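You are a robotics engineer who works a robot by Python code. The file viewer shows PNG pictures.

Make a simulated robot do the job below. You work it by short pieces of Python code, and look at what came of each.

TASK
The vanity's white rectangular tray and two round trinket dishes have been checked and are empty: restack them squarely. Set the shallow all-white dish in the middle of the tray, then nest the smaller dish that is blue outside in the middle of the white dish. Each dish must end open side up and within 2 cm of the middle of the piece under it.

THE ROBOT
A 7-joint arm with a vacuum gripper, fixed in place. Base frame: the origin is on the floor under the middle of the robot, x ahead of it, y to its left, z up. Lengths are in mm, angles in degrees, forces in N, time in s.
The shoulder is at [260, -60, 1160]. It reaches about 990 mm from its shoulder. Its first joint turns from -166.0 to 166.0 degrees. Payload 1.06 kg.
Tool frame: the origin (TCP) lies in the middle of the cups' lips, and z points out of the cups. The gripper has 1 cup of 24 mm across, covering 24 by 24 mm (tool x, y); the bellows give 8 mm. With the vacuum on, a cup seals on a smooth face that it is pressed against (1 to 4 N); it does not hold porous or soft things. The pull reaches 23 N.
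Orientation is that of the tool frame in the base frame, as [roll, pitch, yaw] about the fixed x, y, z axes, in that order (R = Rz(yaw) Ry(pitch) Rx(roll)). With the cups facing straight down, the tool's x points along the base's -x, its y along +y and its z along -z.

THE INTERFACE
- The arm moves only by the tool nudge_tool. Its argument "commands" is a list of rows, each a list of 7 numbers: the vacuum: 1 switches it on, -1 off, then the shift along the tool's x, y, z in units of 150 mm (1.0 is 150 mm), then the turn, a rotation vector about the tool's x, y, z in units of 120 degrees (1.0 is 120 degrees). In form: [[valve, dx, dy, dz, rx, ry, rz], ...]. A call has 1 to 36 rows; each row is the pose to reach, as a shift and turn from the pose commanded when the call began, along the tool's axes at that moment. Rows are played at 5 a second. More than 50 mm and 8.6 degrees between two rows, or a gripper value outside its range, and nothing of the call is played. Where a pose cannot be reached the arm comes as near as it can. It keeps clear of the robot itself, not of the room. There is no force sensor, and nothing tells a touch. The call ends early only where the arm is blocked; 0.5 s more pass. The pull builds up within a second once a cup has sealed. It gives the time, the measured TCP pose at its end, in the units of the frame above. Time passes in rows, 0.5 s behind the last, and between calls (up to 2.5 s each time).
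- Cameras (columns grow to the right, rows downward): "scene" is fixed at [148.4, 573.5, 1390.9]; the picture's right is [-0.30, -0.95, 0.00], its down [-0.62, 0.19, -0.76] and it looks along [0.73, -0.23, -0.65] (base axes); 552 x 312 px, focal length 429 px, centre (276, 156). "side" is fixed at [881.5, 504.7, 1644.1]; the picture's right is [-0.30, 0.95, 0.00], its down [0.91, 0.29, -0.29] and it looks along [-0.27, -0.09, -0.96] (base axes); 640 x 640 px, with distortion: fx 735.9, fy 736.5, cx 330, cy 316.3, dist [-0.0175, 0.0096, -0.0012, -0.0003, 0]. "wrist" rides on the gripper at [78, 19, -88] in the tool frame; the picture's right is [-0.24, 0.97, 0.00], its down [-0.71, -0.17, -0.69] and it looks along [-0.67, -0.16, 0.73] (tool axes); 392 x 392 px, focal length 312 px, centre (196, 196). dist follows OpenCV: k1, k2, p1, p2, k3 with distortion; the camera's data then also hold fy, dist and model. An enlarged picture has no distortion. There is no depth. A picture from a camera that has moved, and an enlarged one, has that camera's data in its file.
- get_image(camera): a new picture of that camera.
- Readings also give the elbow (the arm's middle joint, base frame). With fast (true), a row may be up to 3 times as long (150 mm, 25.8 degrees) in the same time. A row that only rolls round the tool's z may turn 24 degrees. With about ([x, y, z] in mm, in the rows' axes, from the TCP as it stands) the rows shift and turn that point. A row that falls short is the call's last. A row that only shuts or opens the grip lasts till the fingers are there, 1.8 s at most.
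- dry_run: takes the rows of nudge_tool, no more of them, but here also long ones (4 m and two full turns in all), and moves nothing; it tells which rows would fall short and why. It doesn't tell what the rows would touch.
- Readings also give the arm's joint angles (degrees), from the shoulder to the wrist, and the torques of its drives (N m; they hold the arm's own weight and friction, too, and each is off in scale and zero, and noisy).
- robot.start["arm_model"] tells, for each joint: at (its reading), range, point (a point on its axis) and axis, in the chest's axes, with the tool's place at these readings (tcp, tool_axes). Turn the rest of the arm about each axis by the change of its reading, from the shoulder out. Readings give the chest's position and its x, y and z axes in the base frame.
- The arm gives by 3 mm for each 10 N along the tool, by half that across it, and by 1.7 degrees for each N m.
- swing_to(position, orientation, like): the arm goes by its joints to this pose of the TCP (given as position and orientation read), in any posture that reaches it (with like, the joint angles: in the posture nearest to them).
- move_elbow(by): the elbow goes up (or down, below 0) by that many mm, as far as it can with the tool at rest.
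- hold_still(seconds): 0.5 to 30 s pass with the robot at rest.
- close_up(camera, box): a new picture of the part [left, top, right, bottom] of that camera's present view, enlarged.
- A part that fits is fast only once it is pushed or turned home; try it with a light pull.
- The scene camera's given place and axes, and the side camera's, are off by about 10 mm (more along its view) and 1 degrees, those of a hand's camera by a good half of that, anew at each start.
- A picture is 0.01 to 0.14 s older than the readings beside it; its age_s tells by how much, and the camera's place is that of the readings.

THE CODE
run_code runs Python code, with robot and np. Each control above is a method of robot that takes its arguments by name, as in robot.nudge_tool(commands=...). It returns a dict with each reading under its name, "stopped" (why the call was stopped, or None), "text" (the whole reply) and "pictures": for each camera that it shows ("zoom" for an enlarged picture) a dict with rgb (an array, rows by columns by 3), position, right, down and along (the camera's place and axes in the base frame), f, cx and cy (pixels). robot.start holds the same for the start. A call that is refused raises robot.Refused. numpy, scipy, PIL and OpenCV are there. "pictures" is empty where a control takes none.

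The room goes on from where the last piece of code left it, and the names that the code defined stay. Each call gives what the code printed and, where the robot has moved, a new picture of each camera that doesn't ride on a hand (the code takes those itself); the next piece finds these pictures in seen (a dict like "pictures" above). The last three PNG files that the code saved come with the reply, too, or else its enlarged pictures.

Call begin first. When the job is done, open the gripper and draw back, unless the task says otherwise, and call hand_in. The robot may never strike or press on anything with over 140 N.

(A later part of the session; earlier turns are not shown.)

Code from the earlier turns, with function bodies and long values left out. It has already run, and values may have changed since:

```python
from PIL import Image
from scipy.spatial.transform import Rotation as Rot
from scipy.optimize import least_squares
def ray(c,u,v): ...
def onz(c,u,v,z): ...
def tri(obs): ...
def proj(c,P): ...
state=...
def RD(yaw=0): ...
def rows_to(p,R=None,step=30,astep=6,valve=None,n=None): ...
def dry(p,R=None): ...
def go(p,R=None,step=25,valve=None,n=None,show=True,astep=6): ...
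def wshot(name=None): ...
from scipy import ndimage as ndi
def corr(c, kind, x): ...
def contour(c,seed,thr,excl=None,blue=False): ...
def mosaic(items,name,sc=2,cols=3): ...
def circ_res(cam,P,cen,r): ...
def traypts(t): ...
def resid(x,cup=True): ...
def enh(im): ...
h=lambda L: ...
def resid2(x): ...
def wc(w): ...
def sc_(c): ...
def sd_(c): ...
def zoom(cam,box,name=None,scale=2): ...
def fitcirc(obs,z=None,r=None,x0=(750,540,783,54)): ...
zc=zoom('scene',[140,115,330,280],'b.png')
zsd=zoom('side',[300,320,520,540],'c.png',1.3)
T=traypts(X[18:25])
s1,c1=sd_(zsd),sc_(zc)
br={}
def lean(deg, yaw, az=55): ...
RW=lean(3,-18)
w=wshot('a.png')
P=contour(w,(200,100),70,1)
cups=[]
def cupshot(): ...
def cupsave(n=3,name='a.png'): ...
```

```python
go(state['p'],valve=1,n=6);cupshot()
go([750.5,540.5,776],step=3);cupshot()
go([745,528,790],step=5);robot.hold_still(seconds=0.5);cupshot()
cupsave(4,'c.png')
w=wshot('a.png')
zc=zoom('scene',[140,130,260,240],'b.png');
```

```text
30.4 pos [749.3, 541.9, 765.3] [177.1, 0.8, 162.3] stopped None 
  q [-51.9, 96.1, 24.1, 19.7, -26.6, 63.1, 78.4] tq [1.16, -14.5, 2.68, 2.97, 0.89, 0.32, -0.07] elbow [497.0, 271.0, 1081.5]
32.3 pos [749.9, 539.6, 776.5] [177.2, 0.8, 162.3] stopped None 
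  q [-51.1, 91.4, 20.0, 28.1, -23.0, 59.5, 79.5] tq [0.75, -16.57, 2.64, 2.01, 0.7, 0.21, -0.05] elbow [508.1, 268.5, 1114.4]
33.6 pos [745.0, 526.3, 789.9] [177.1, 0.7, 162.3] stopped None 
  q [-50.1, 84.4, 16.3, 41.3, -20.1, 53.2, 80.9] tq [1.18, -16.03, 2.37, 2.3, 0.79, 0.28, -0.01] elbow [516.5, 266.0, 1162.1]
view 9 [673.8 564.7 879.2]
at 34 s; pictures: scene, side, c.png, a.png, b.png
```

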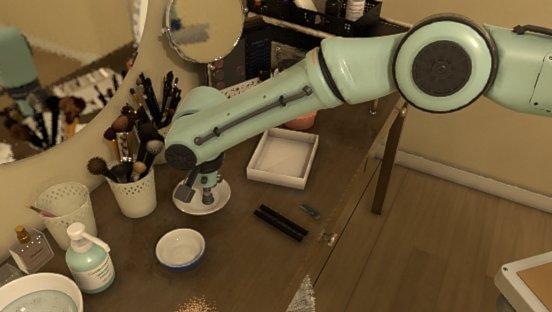

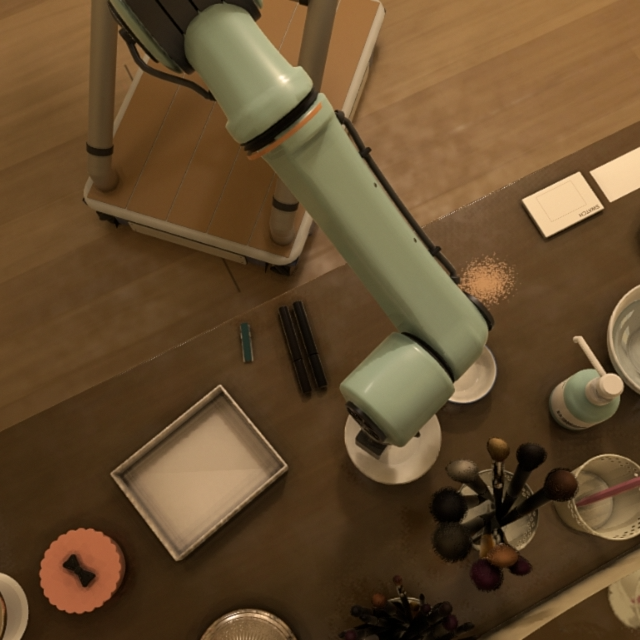

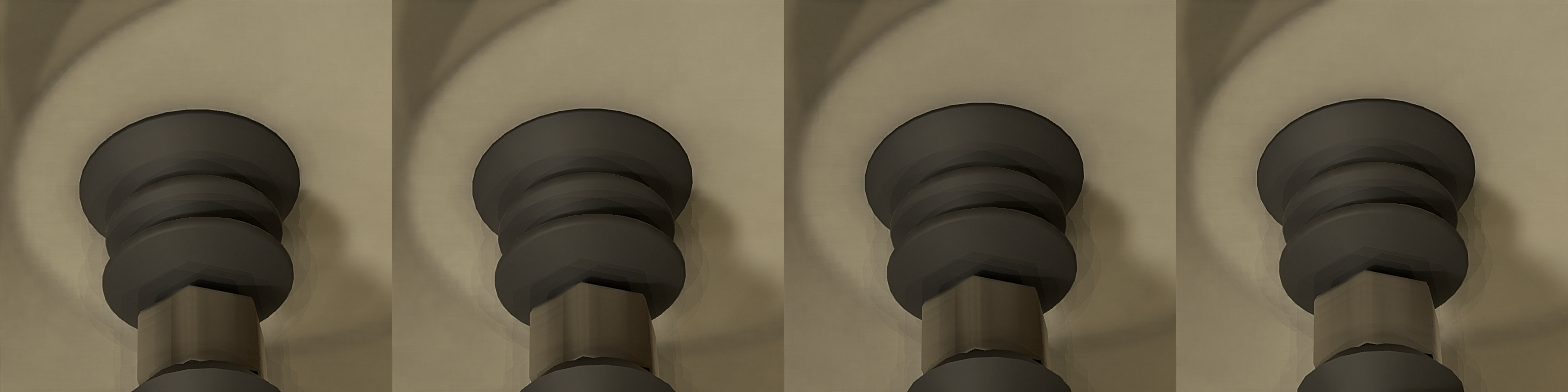

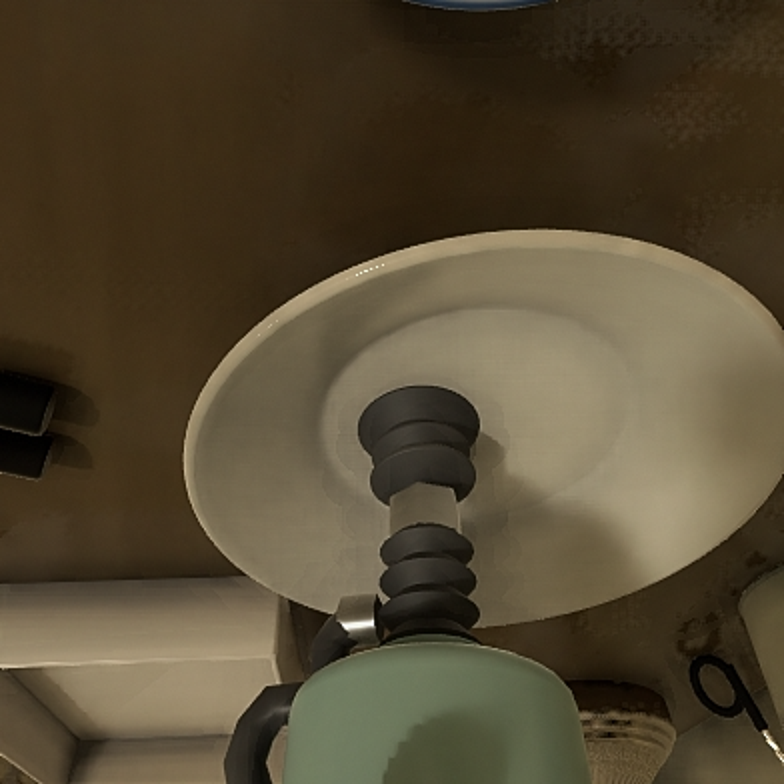

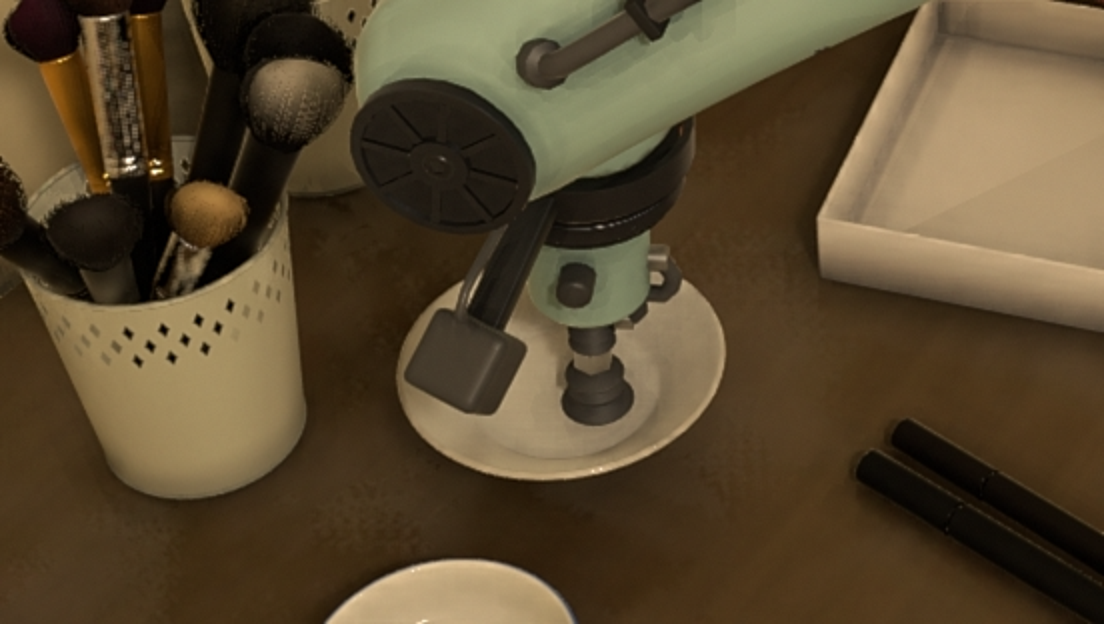

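```python
go([745,490,840],step=12)
go([770,430,845],step=12);robot.hold_still(seconds=0.5)
w=wshot('a.png')
zc=zoom('scene',[185,115,335,215],'b.png')
def tiltcirc_res(cam,P,cen,nrm,r):
    nrm=nrm/np.linalg.norm(nrm);o=cam['position'];M=np.stack([cam['right'],cam['down'],cam['along']],1)
    d=np.c_[(P[:,0]-cam['cx'])/cam['f'],(P[:,1]-cam['cy'])/cam['f'],np.ones(len(P))]@M.T
    Q=o+d*(((cen-o)@nrm)/(d@nrm))[:,None];v=Q-cen;n=np.linalg.norm(v,axis=1)
    return np.sign(n-r)*np.linalg.norm(proj(cam,cen+v/n[:,None]*r)-P,axis=1)
def fit3d(obs,r,x0):
    f=lambda x:np.concatenate([tiltcirc_res(c,P,x[:3],np.array([x[3],x[4],1.]),r) for c,P in obs])
    s=least_squares(f,np.r_[x0,0,0],loss='cauchy',f_scale=0.7,x_scale=[1,1,1,.02,.02]);return s.x,np.median(abs(s.fun))
def edgepts(cam,cen,r,nrm=(0,0,1),rng=8,n=72,minc=12,ch=None):
    nrm=np.array(nrm,float);nrm/=np.linalg.norm(nrm);u=np.cross([0,1,0],nrm);u/=np.linalg.norm(u);v=np.cross(nrm,u)
    t=np.linspace(0,2*np.pi,n,endpoint=False);D=np.outer(np.cos(t),u)+np.outer(np.sin(t),v);Tn=-np.outer(np.sin(t),u)+np.outer(np.cos(t),v)
    P=proj(cam,cen+r*D);Tg=proj(cam,cen+r*D+0.1*Tn)-P;N=np.c_[Tg[:,1],-Tg[:,0]];N/=np.linalg.norm(N,axis=1)[:,None]
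    N*=np.sign(((P-proj(cam,cen))*N).sum(1))[:,None]
    g=cam['rgb'].astype(float);g=g.mean(2) if ch is None else g[...,ch];g=ndi.gaussian_filter(g,0.7);out=[];s=np.arange(-rng,rng,0.1)
    for p,m in zip(P,N):
        q=p+s[:,None]*m
        if q.min()<1 or q[:,0].max()>g.shape[1]-2 or q[:,1].max()>g.shape[0]-2: continue
        val=ndi.map_coordinates(g,[q[:,1]-.5,q[:,0]-.5],order=1);d=val[:-10]-val[10:];i=d.argmax()
        if d[i]>minc: out.append(q[i+5])
    return np.array(out)
tcp=np.array(state['last']['position']);g0=tcp+[7,8.5,17.5]
Pw=edgepts(wc(w),g0,54.4,rng=14);Ps=edgepts(sc_(zc),g0,54.4,rng=9)
fx,e=fit3d([(wc(w),Pw),(sc_(zc),Ps)],54.4,g0);print(fx,e,'offset',fx[:3]-tcp,'tilt',np.degrees(fx[3:]))
fx1,e=fit3d([(wc(w),Pw)],54.4,g0);print(fx1,e,'offset',fx1[:3]-tcp,'tilt',np.degrees(fx1[3:]))
TT=np.array(list(T.values()))
mosaic([(w,[(Pw,(255,0,0)),(proj(wc(w),TT),(0,255,0))]),(zc,[(Ps,(255,0,0)),(proj(sc_(zc),TT),(0,255,0))])],'c.png',cols=2)
print(proj(sc_(zc),TT)*2)
```

```text
35.6 pos [743.6, 489.4, 841.3] [177.1, 0.9, 162.3] stopped None 
  q [-47.8, 72.5, 13.0, 59.2, -16.7, 46.8, 80.4] tq [1.08, -15.1, 2.4, 1.86, 0.72, 0.38, -0.02] elbow [526.0, 245.1, 1246.4]
37.1 pos [769.4, 430.0, 846.1] [177.3, 0.8, 162.2] stopped None 
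  q [-43.0, 68.4, 11.6, 67.9, -15.4, 42.2, 76.1] tq [0.43, -15.19, 2.42, 2.07, 0.54, 0.37, 0.0] elbow [544.8, 218.0, 1276.5]
view 10 [698.9 468.7 934.5]
[775.33 439.21 862.18  -0.01  -0.  ] 0.540364814190896 offset [ 5.93  9.21 16.08] tilt [-0.67 -0.24]
[775.43 439.23 862.05  -0.01  -0.  ] 0.24039405982587084 offset [ 6.03  9.23 15.95] tilt [-0.81 -0.05]
[[827.59 400.3 ]
 [469.53 332.89]
 [596.66  72.58]
 [915.45 125.88]
 [822.72 465.  ]
 [472.04 397.3 ]]
at 38 s; pictures: scene, side, a.png, b.png, c.png
```

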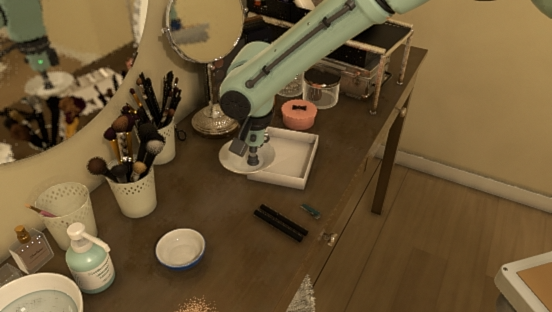

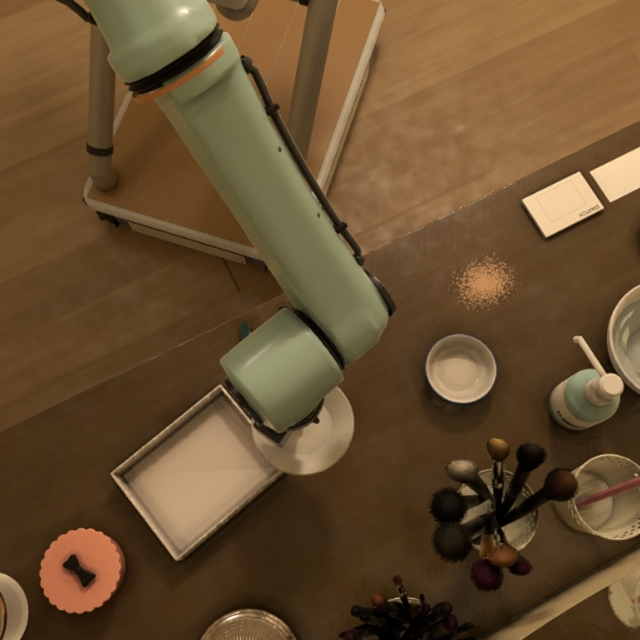

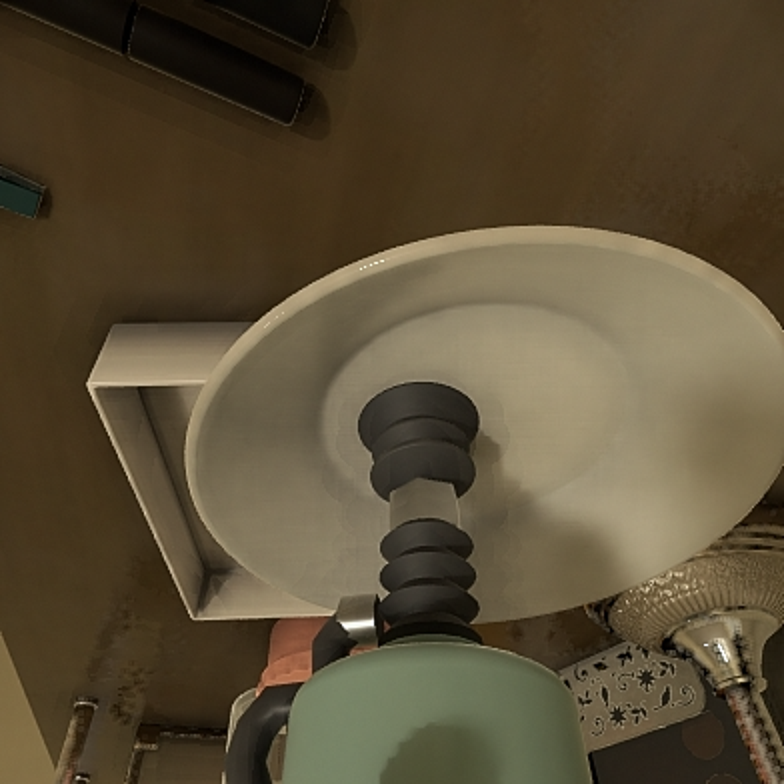

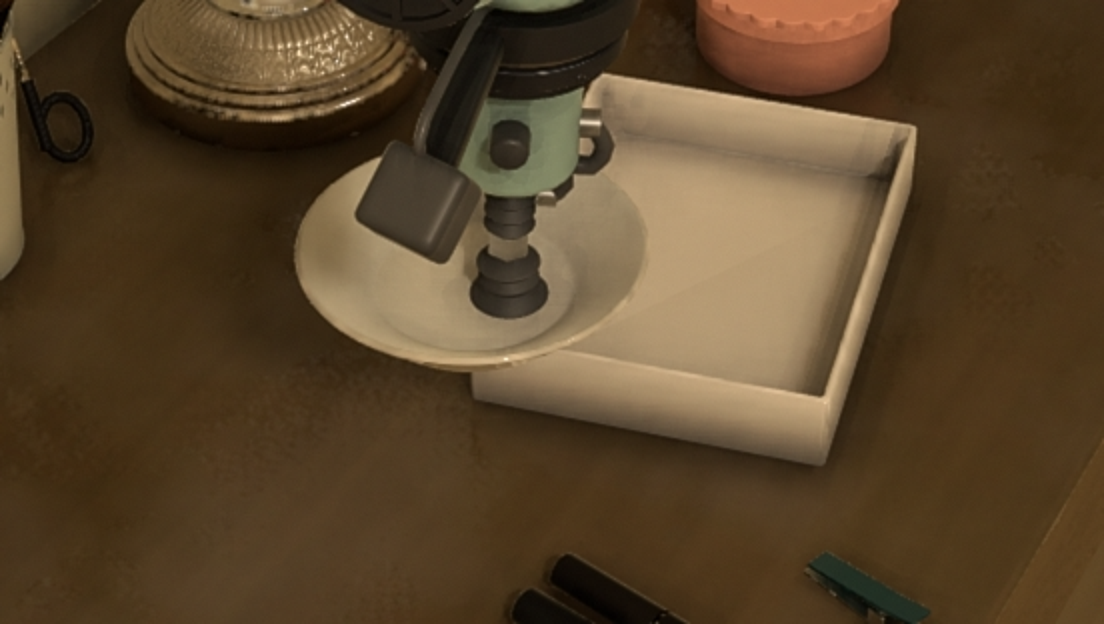

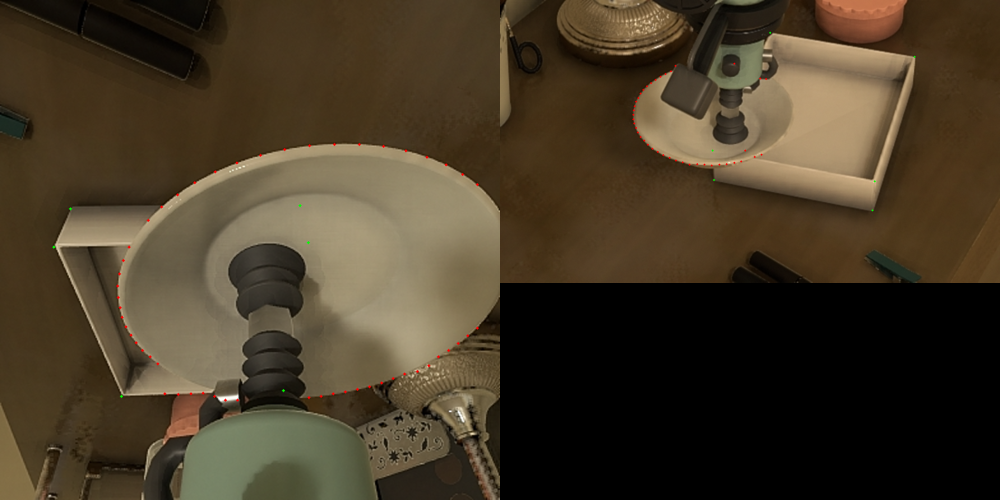

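```python
go([847.3,327.6,840],step=15)
go([847.3,327.6,803],step=8);robot.hold_still(seconds=0.5)
w=wshot('a.png')
zc=zoom('scene',[225,110,335,200],'b.png')
zsd=zoom('side',[95,370,305,580],'c.png',1.3)
tcp=np.array(state['last']['position']);g0=tcp+[6,9.2,16]
Pw=edgepts(wc(w),g0,54.4,rng=5,minc=6);fx1,e=fit3d([(wc(w),Pw)],54.4,g0);print(len(Pw),fx1,e,'offset',fx1[:3]-tcp,'tilt',np.degrees(fx1[3:]))
print(proj(sc_(zc),TT)*2);print(proj(sd_(zsd),TT)*1.3);print(proj(wc(w),TT)*2)
```

```text
39.8 pos [847.8, 326.0, 840.9] [177.3, 0.7, 162.3] stopped None 
  q [-31.6, 68.5, 12.9, 68.8, -16.5, 41.6, 66.1] tq [0.39, -15.96, 2.2, 2.3, 0.5, 0.22, -0.01] elbow [590.8, 158.4, 1278.3]
41.2 pos [846.5, 326.8, 804.3] [177.1, 0.6, 162.2] stopped None 
  q [-32.1, 72.4, 12.4, 66.7, -16.9, 39.7, 66.2] tq [1.32, -15.04, 2.55, 2.21, 0.51, 0.36, -0.1] elbow [601.3, 163.4, 1250.7]
view 11 [776.7 365.7 892.4]
61 [853.28 336.48 819.27  -0.01  -0.  ] 0.21393489574582916 offset [ 6.78  9.68 14.97] tilt [-0.75 -0.28]
[[719.51 479.54]
 [321.69 404.65]
 [462.94 115.43]
 [817.13 174.65]
 [714.09 551.43]
 [324.47 476.22]]
[[497.44  59.89]
 [761.01 379.76]
 [325.88 752.17]
 [ 67.45 408.73]
 [511.41  79.19]
 [766.85 389.28]]
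[[ 43.33 -65.8 ]
 [966.58 -52.63]
 [634.05 555.82]
 [235.79 569.04]
 [107.32 -97.74]
 [845.08 -85.42]]
at 42 s; pictures: scene, side, a.png, b.png, c.png
```

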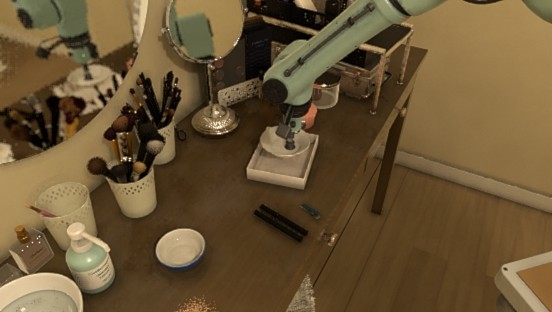

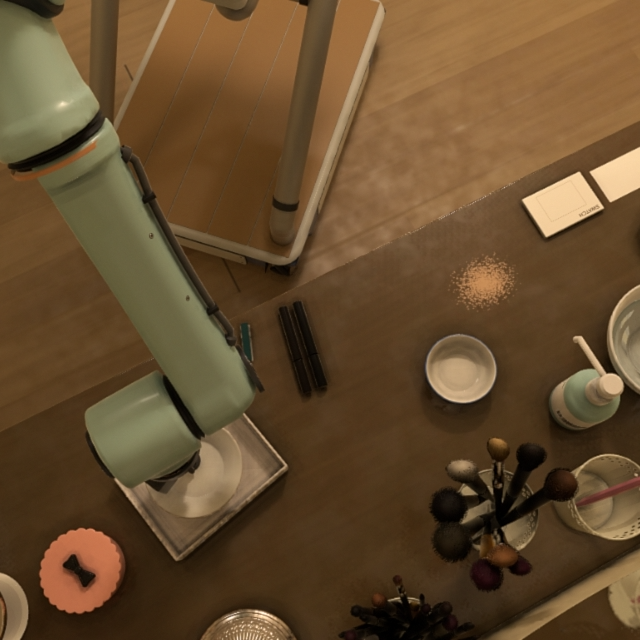

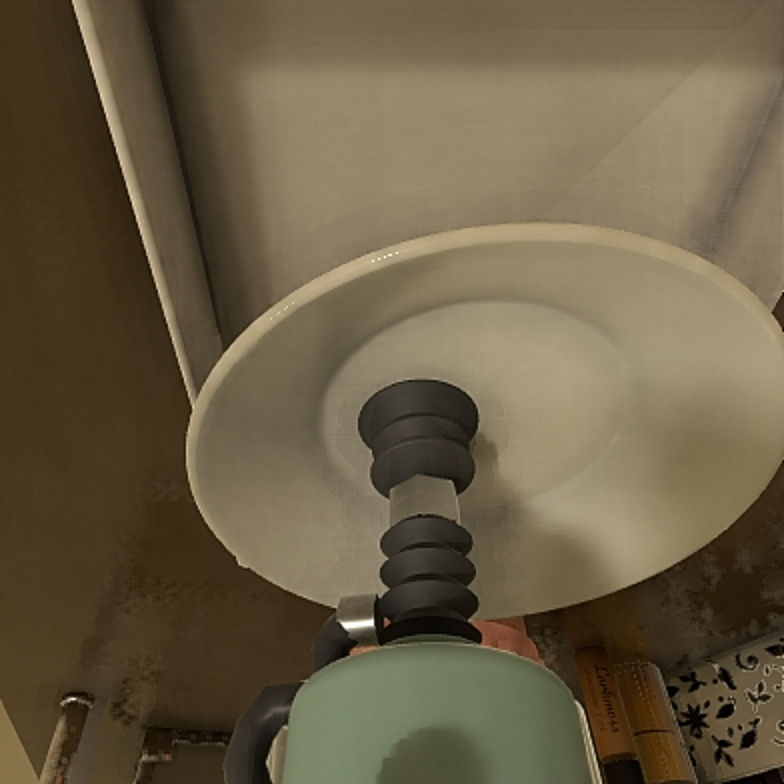

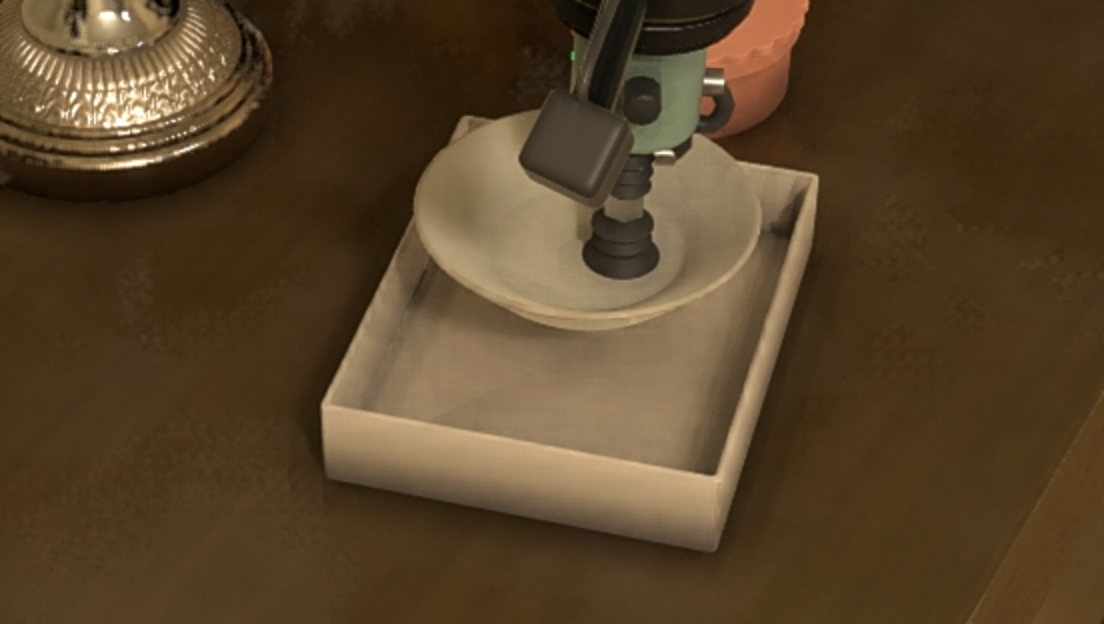

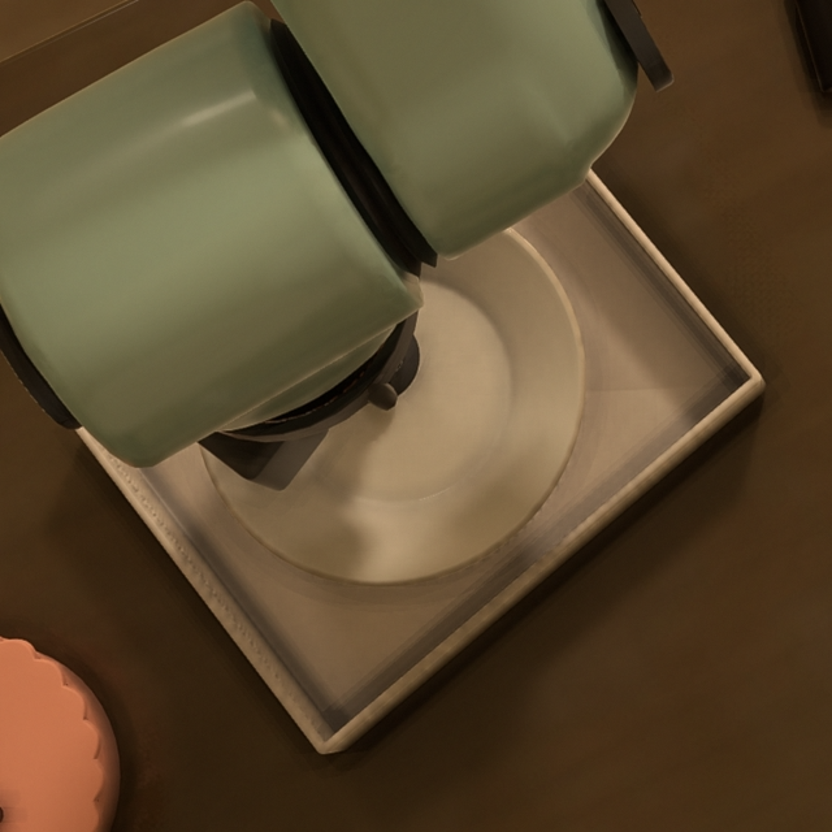

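```python
def liptop(rgb):
    g=ndi.gaussian_filter(rgb.astype(float).mean(2)[:,180:205].mean(1),0.8);d=g[60:170]-g[62:172];return int(61+d.argmax())
cupshot();print('free',liptop(cups[-1]))
go([847.2,327.5,783],step=4);cupshot();base=liptop(cups[-1]);print(base)
for z_ in [779,776,774,772,770,768]:
    go([847.2,327.5,z_],step=1.5,show=False);cupshot();l=liptop(cups[-1]);print(z_,state['last']['position'],state['last']['joint torques'],l)
    if l>base+7: break
cupsave(4,'c.png')
w=wshot('a.png')
zc=zoom('scene',[225,110,335,200],'b.png')
```

```text
free 87
43.2 pos [847.0, 326.3, 785.2] [177.3, 0.7, 162.2] stopped None 
  q [-32.2, 74.8, 12.2, 65.1, -17.2, 39.0, 66.2] tq [0.8, -15.5, 2.37, 1.94, 0.52, 0.33, -0.05] elbow [599.1, 164.1, 1229.9]
86
779 [846.3, 326.1, 779.0] [1.12, -15.7, 2.69, 2.04, 0.57, 0.28, -0.06] 85
776 [847.0, 326.8, 776.9] [1.37, -14.91, 2.64, 2.36, 0.5, 0.34, -0.09] 85
774 [847.2, 327.0, 774.2] [0.81, -16.56, 2.12, 2.17, 0.63, 0.23, -0.03] 84
772 [847.0, 326.4, 772.9] [0.99, -15.79, 2.42, 2.12, 0.55, 0.23, -0.05] 84
770 [846.5, 327.3, 772.4] [0.16, -12.78, 2.51, 3.22, 0.78, 0.53, -0.02] 84
768 [846.4, 327.3, 772.0] [0.13, -12.16, 2.85, 3.59, 0.87, 0.07, -0.02] 86
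view 12 [776.5 364.1 860.7]
at 48 s; pictures: scene, side, c.png, a.png, b.png
```

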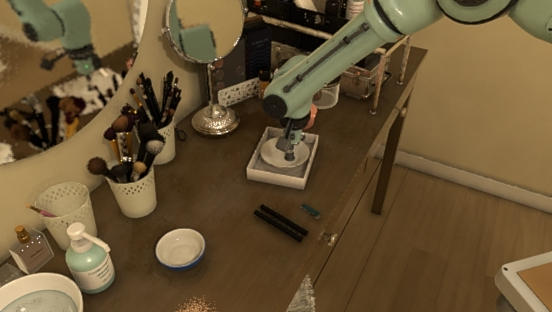

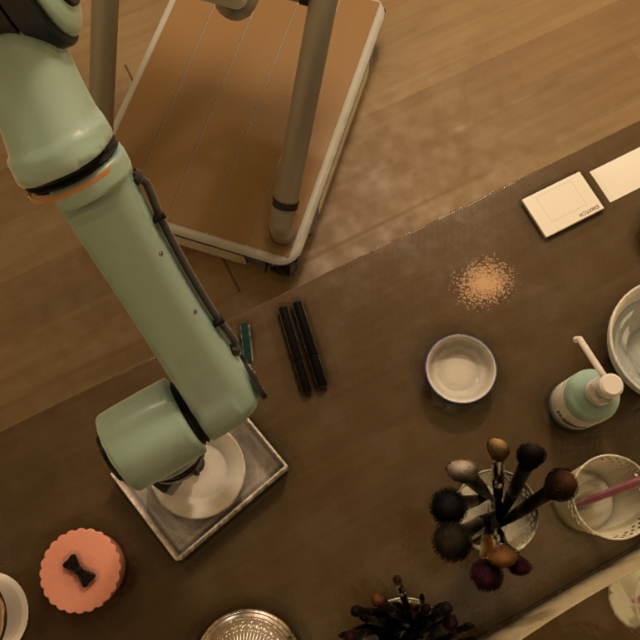

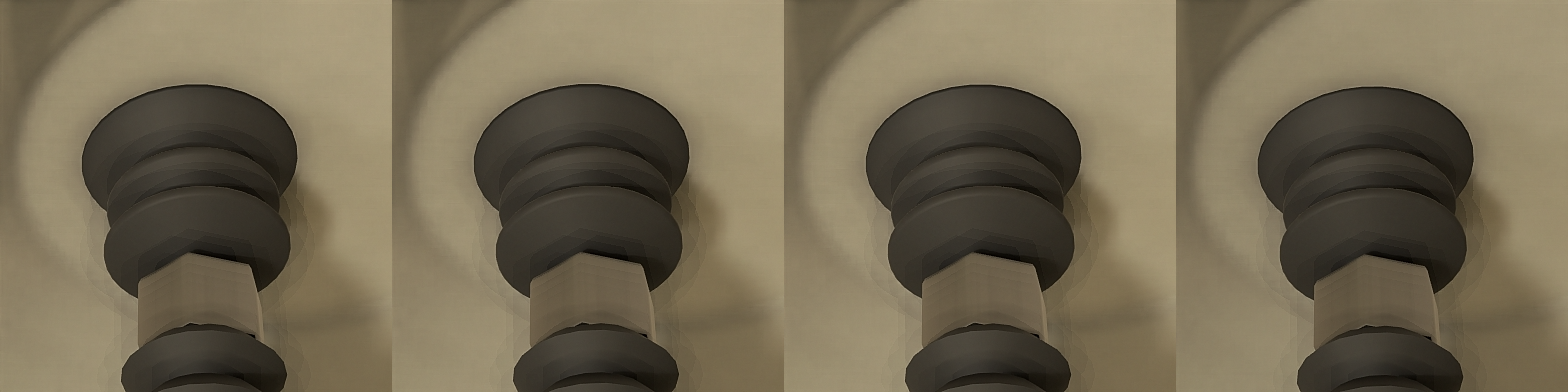

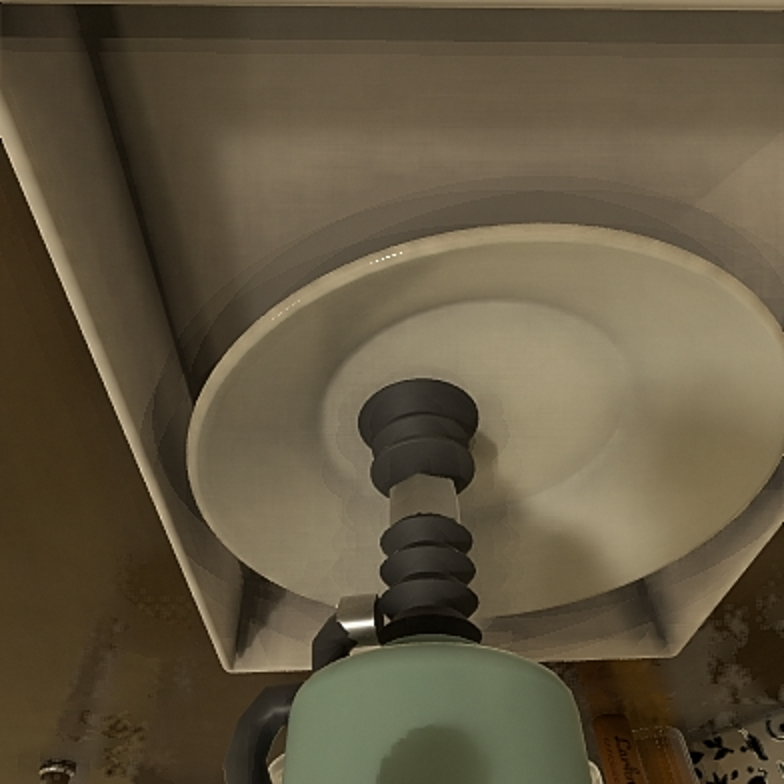

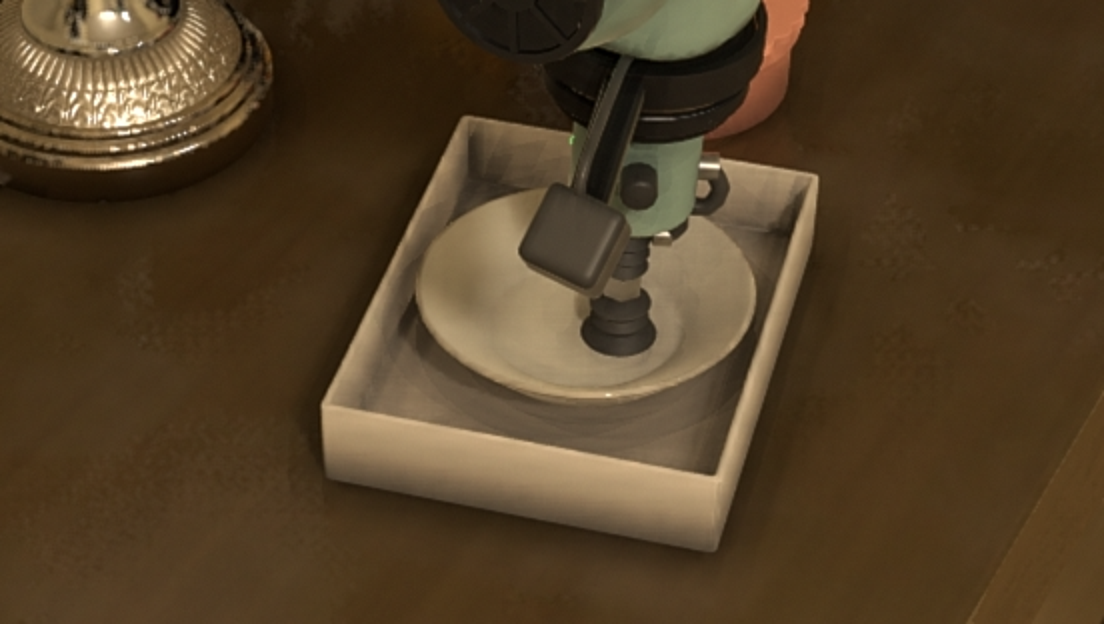

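```python
go([847.2,327.5,770],n=2)
go(state['p'],valve=-1,n=6)
go([847.2,327.5,785],step=3)
go([835,335,850],step=12)
go([760,400,870],RD(-18),step=18);robot.hold_still(seconds=0.5)
w=wshot('a.png')
zc=zoom('scene',[225,110,335,200],'b.png')
zsd=zoom('side',[95,370,305,580],'c.png',1.3)
```

```text
48.2 pos [847.3, 326.2, 771.2] [177.2, 0.7, 162.4] stopped None 
  q [-32.3, 76.3, 12.2, 63.8, -17.3, 38.8, 66.1] tq [-0.25, -13.84, 2.8, 3.46, 0.9, 0.29, -0.04] elbow [601.7, 167.6, 1219.7]
49.8 pos [846.1, 326.3, 771.6] [177.3, 1.1, 161.8] stopped None 
  q [-32.7, 76.1, 11.6, 64.3, -17.3, 38.2, 66.9] tq [0.76, -30.8, 2.81, -3.36, -0.3, 0.17, -0.05] elbow [601.8, 171.7, 1222.4]
51.3 pos [846.3, 327.4, 786.6] [177.3, 1.1, 161.8] stopped None 
  q [-31.8, 74.5, 13.2, 65.8, -19.5, 38.7, 68.3] tq [0.99, -30.69, 2.73, -3.69, -0.3, 0.15, -0.08] elbow [602.8, 164.3, 1234.4]
52.9 pos [835.8, 335.4, 851.0] [177.2, 1.1, 161.8] stopped None 
  q [-32.7, 66.6, 12.9, 71.5, -17.4, 40.7, 68.9] tq [0.94, -30.13, 3.18, -4.04, -0.44, 0.23, -0.07] elbow [584.4, 160.8, 1289.7]
54.5 pos [760.5, 399.9, 871.4] [180.0, 0.3, 161.9] stopped None 
  q [-41.7, 63.5, 11.5, 74.8, -15.6, 43.0, 76.5] tq [1.41, -29.43, 2.94, -3.97, -0.4, 0.28, -0.11] elbow [547.4, 203.8, 1309.8]
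view 13 [693.2 441.5 958.4]
at 55 s; pictures: scene, side, a.png, b.png, c.png
```

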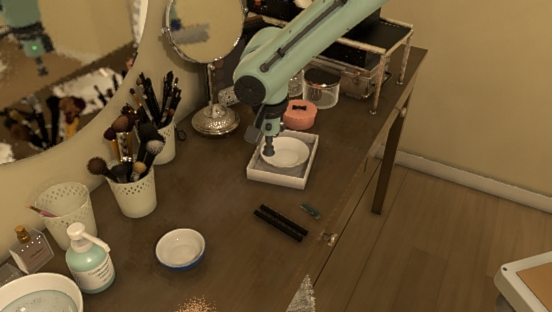

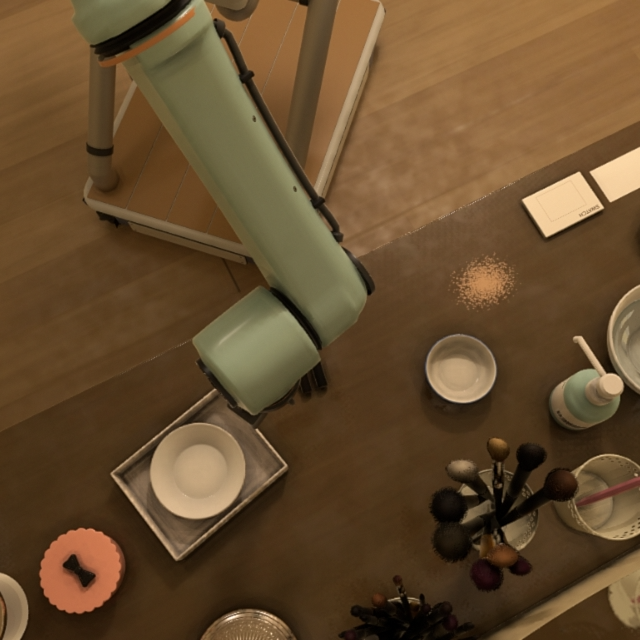

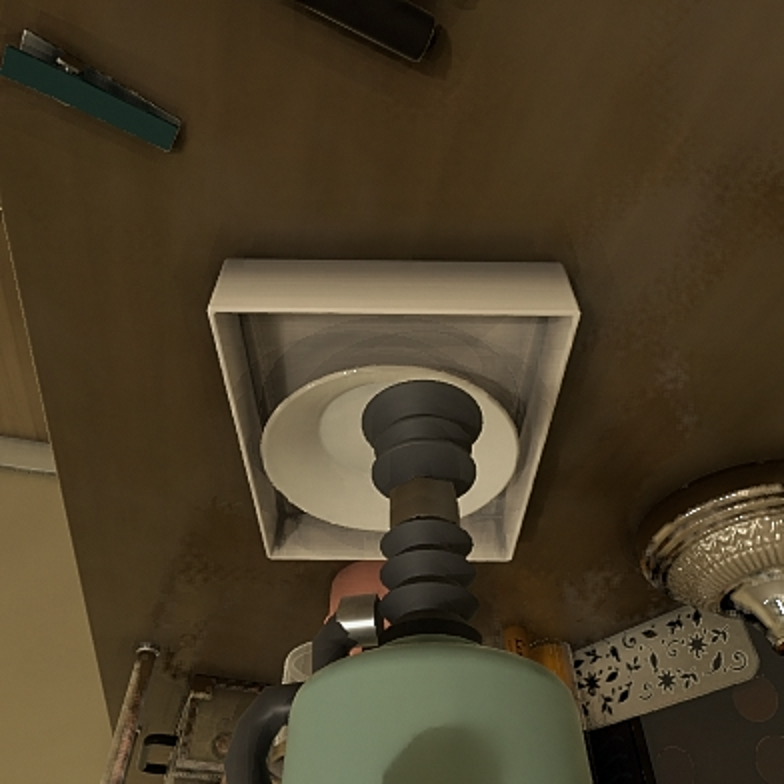

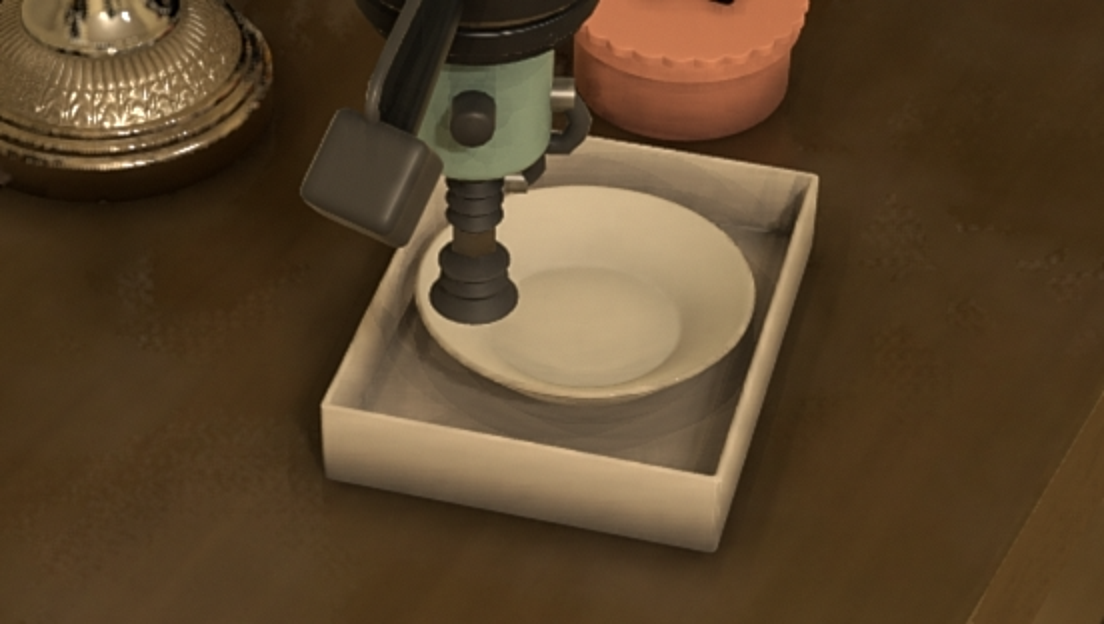

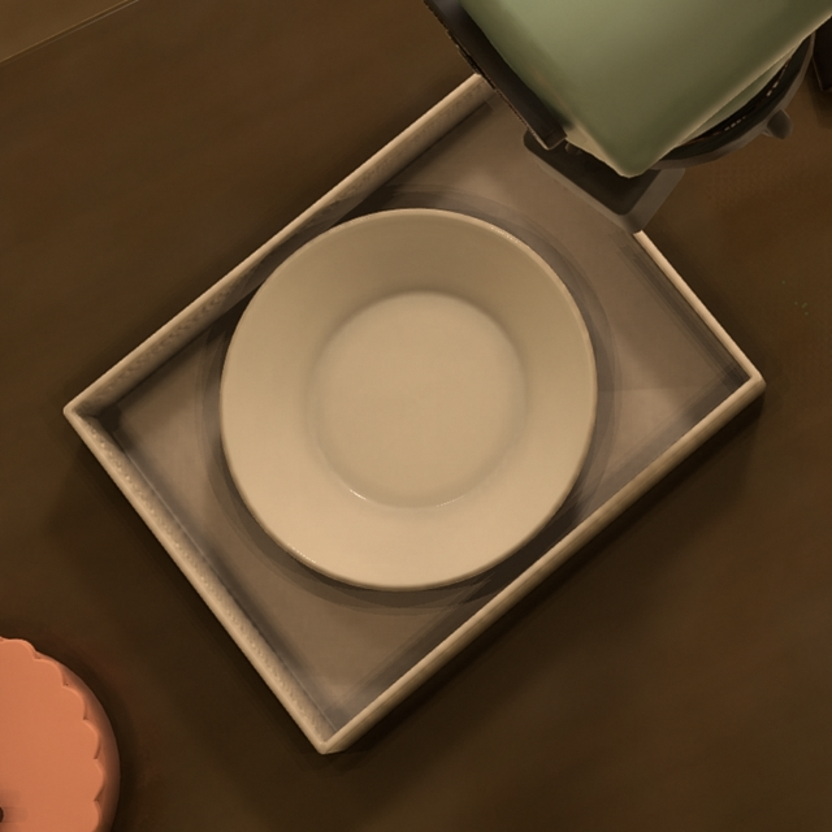

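```python
g0=np.array([853,336.5,787.5])
obs=[(k,edgepts(k,g0,54.4,rng=6,minc=6)) for k in (wc(w),sc_(zc),sd_(zsd))]
print('white in tray',fit3d(obs,54.4,g0))
print(dry([648,591.3,760],RD(15)))
go([660,540,870],RD(15),step=20)
go([648.5,591.8,820],step=12);robot.hold_still(seconds=0.5)
w=wshot('a.png')
zc=zoom('scene',[60,150,260,300],'b.png')
g0=np.array([648,591.3,790.4])
Pw=edgepts(wc(w),g0,41.5,rng=8,ch=0);print(len(Pw),fitcirc([(wc(w),Pw)],790.4,41.5,(648,591,790,41)))
```

```text
white in tray (array([853.58, 334.48, 786.81,  -0.  ,   0.  ]), np.float64(0.533316360364524))
every row is in reach
57.8 pos [660.5, 539.0, 869.9] [-179.9, -0.1, -165.1] stopped None 
  q [-51.9, 69.4, 19.8, 63.0, -23.9, 51.5, 59.7] tq [0.95, -31.49, 3.7, -3.96, -0.48, 0.17, -0.05] elbow [495.4, 263.0, 1270.7]
59.5 pos [647.8, 590.5, 822.5] [-179.8, -0.1, -165.0] stopped None 
  q [-56.5, 81.9, 22.6, 43.1, -26.5, 58.7, 59.5] tq [1.61, -33.46, 3.31, -4.38, -0.49, 0.13, -0.08] elbow [474.9, 296.4, 1181.4]
view 14 [569.2 588.2 910.5]
62 (array([648.79, 590.79, 790.  ,  41.  ]), np.float64(0.8196439741894909), np.float64(0.6593584591790154))
at 60 s; pictures: scene, side, a.png, b.png
```

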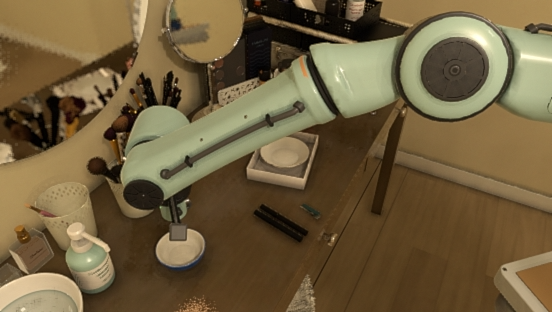

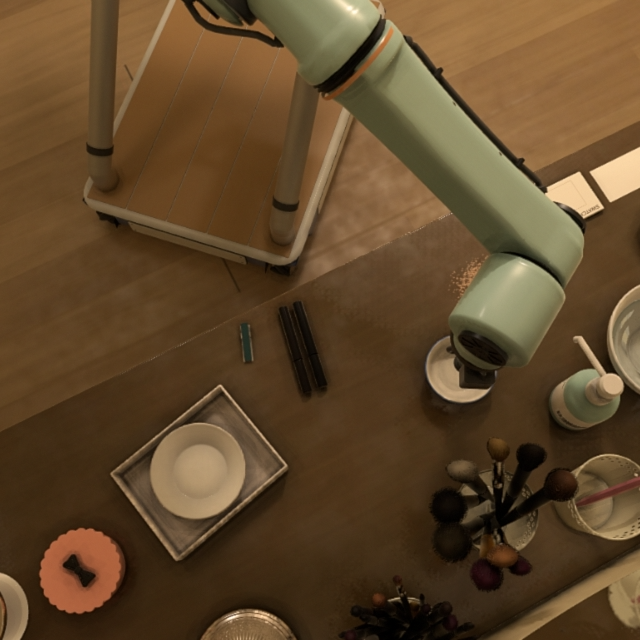

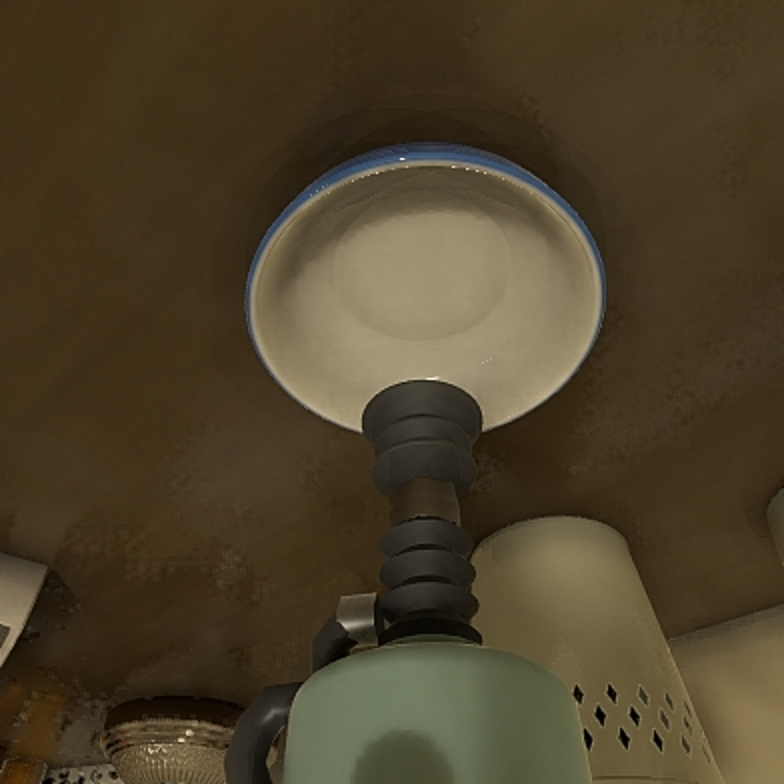

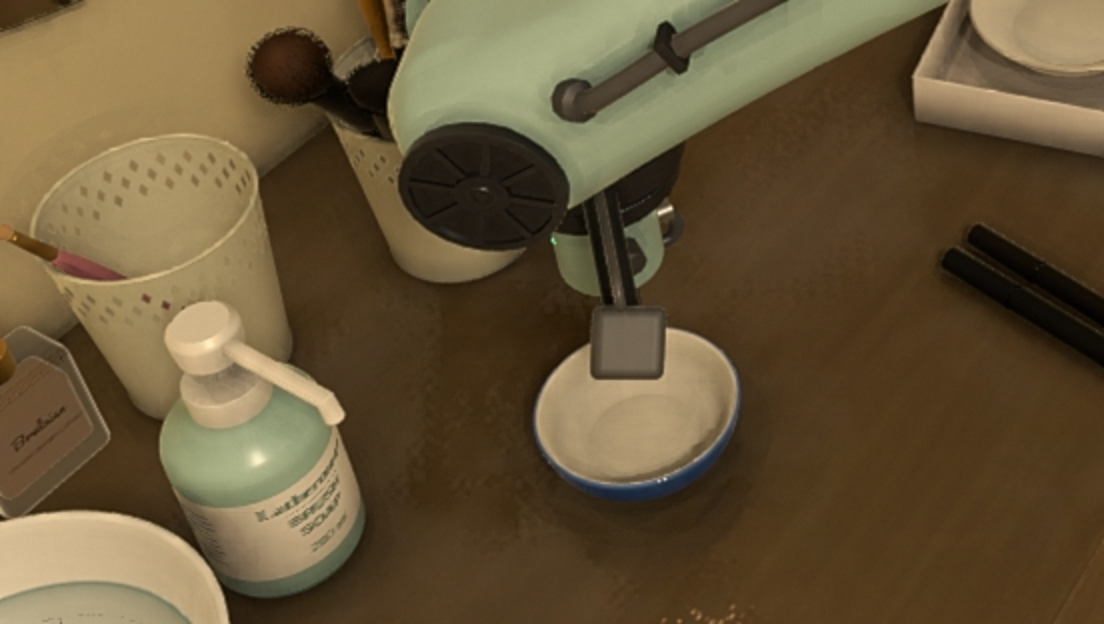

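```python
go([648.8,591.8,792],step=7)
w=wshot('a.png')
Pw=edgepts(wc(w),g0,41.5,rng=8,ch=0);chk=fitcirc([(wc(w),Pw)],790.4,41.5,(648,591,790,41));print(len(Pw),chk)
assert len(Pw)>40 and chk[2]<1.5 and np.linalg.norm(chk[0][:2]-[648.5,591])<3
go([648.8,591.8,774],step=4);cupshot();base=liptop(cups[-1]);print(base)
for z_ in [770,767,765,763,761]:
    go([648.8,591.8,z_],step=1.5,show=False);cupshot();l=liptop(cups[-1]);print(z_,state['last']['position'],state['last']['joint torques'],l)
    if l>base+15: break
cupsave(4,'c.png')
w=wshot('a.png')
```

```text
61.4 pos [649.7, 591.5, 793.0] [-179.8, -0.2, -165.1] stopped None 
  q [-57.0, 86.0, 23.1, 38.8, -27.3, 58.8, 58.8] tq [0.81, -33.36, 3.33, -4.27, -0.51, 0.11, -0.05] elbow [474.3, 298.1, 1152.6]
view 15 [568.7 589.1 881.4]
72 (array([647.5 , 590.64, 790.  ,  41.  ]), np.float64(1.8738719177748167), np.float64(1.2674052058175942))
62.7 pos [649.5, 590.8, 774.6] [-179.8, -0.1, -165.1] stopped None 
  q [-57.4, 88.6, 23.6, 35.7, -27.9, 59.1, 58.4] tq [0.83, -33.36, 3.29, -4.12, -0.56, 0.11, -0.05] elbow [465.9, 298.6, 1129.6]
88
770 [648.5, 592.4, 772.1] [0.96, -33.2, 3.14, -4.1, -0.48, 0.17, -0.08] 88
767 [647.9, 591.0, 768.1] [0.84, -33.1, 3.18, -4.27, -0.5, 0.15, 0.0] 90
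765 [648.3, 591.4, 766.7] [0.44, -32.36, 3.63, -3.81, -0.33, 0.24, -0.09] 100
763 [647.8, 590.5, 765.0] [1.55, -31.7, 2.8, -3.65, -0.58, 0.04, -0.03] 110
view 16 [569.5 588.6 853.9]
at 66 s; pictures: scene, side, c.png, a.png
```

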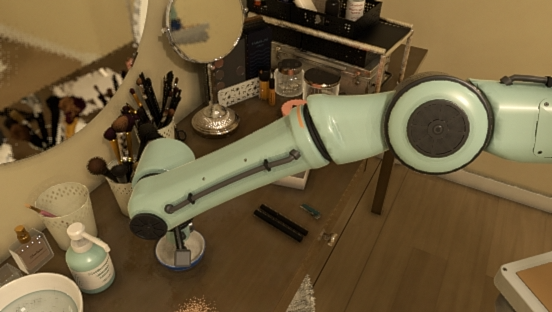

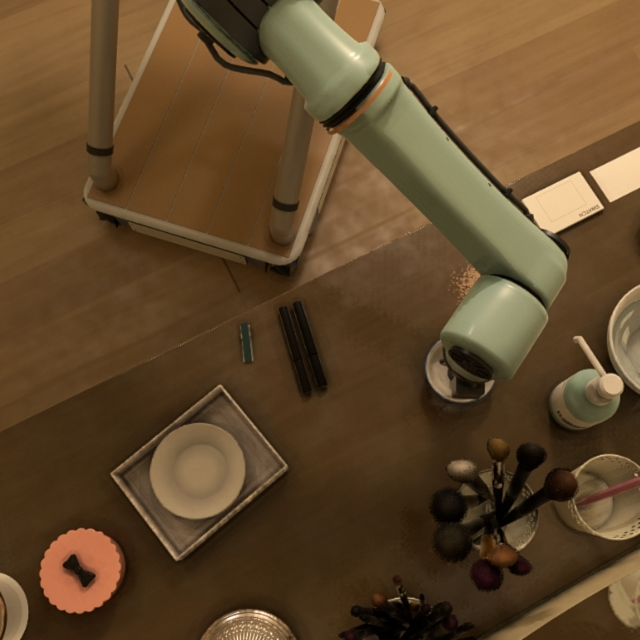

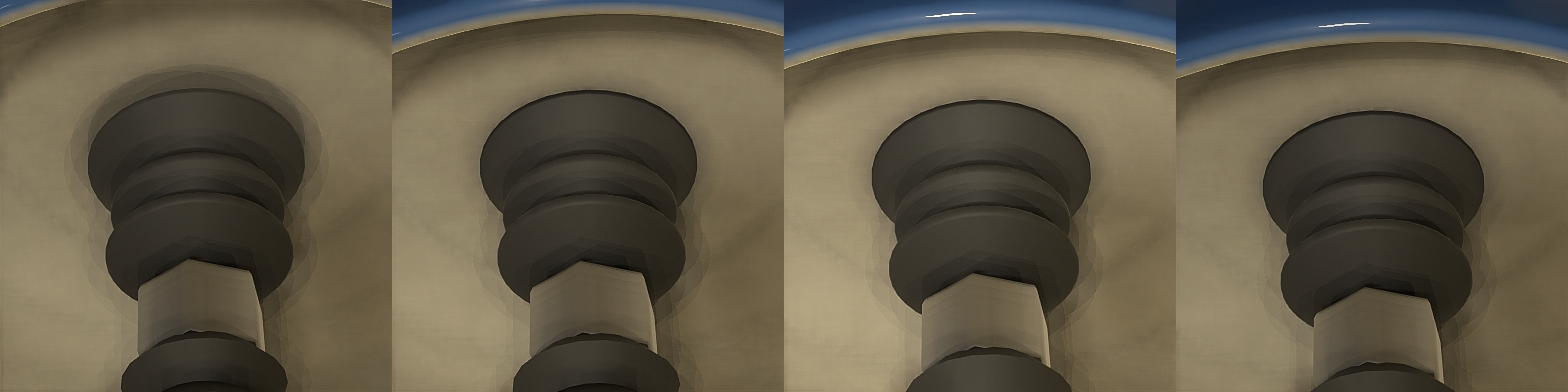

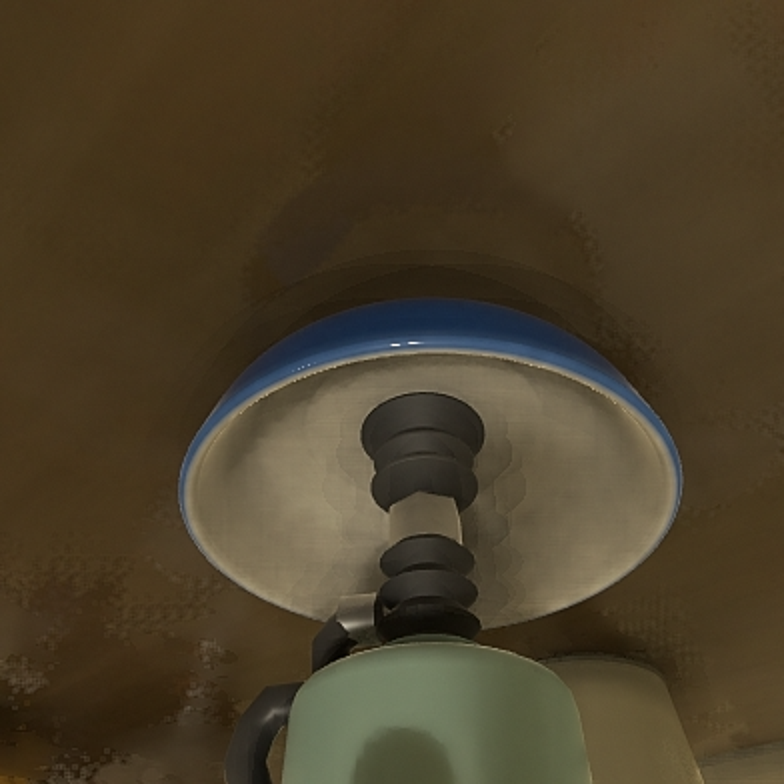

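```python
go(state['p'],valve=1,n=6)
go([648.5,591,778],step=3)
go([648,580,815],step=8);robot.hold_still(seconds=0.5)
w=wshot('a.png')
zc=zoom('scene',[110,160,260,290],'b.png')
```

```text
68.3 pos [647.7, 590.6, 765.4] [-179.9, -0.1, -165.0] stopped None 
  q [-57.8, 90.8, 24.3, 32.7, -28.5, 59.9, 57.8] tq [0.78, -13.56, 2.82, 2.55, 0.74, 0.02, -0.06] elbow [465.5, 298.0, 1117.9]
69.8 pos [646.9, 591.1, 778.3] [-179.8, -0.1, -165.0] stopped None 
  q [-57.4, 87.9, 23.2, 36.8, -27.5, 58.8, 58.5] tq [1.12, -15.25, 2.73, 1.98, 0.8, 0.25, -0.05] elbow [472.1, 298.6, 1137.9]
71.2 pos [647.5, 578.9, 816.5] [-179.9, -0.1, -165.0] stopped None 
  q [-55.3, 80.3, 22.6, 48.2, -27.3, 55.7, 60.6] tq [0.7, -15.31, 2.63, 2.0, 0.81, 0.26, -0.04] elbow [484.0, 290.6, 1192.3]
view 17 [568.2 577.3 903.7]
at 72 s; pictures: scene, side, a.png, b.png
```

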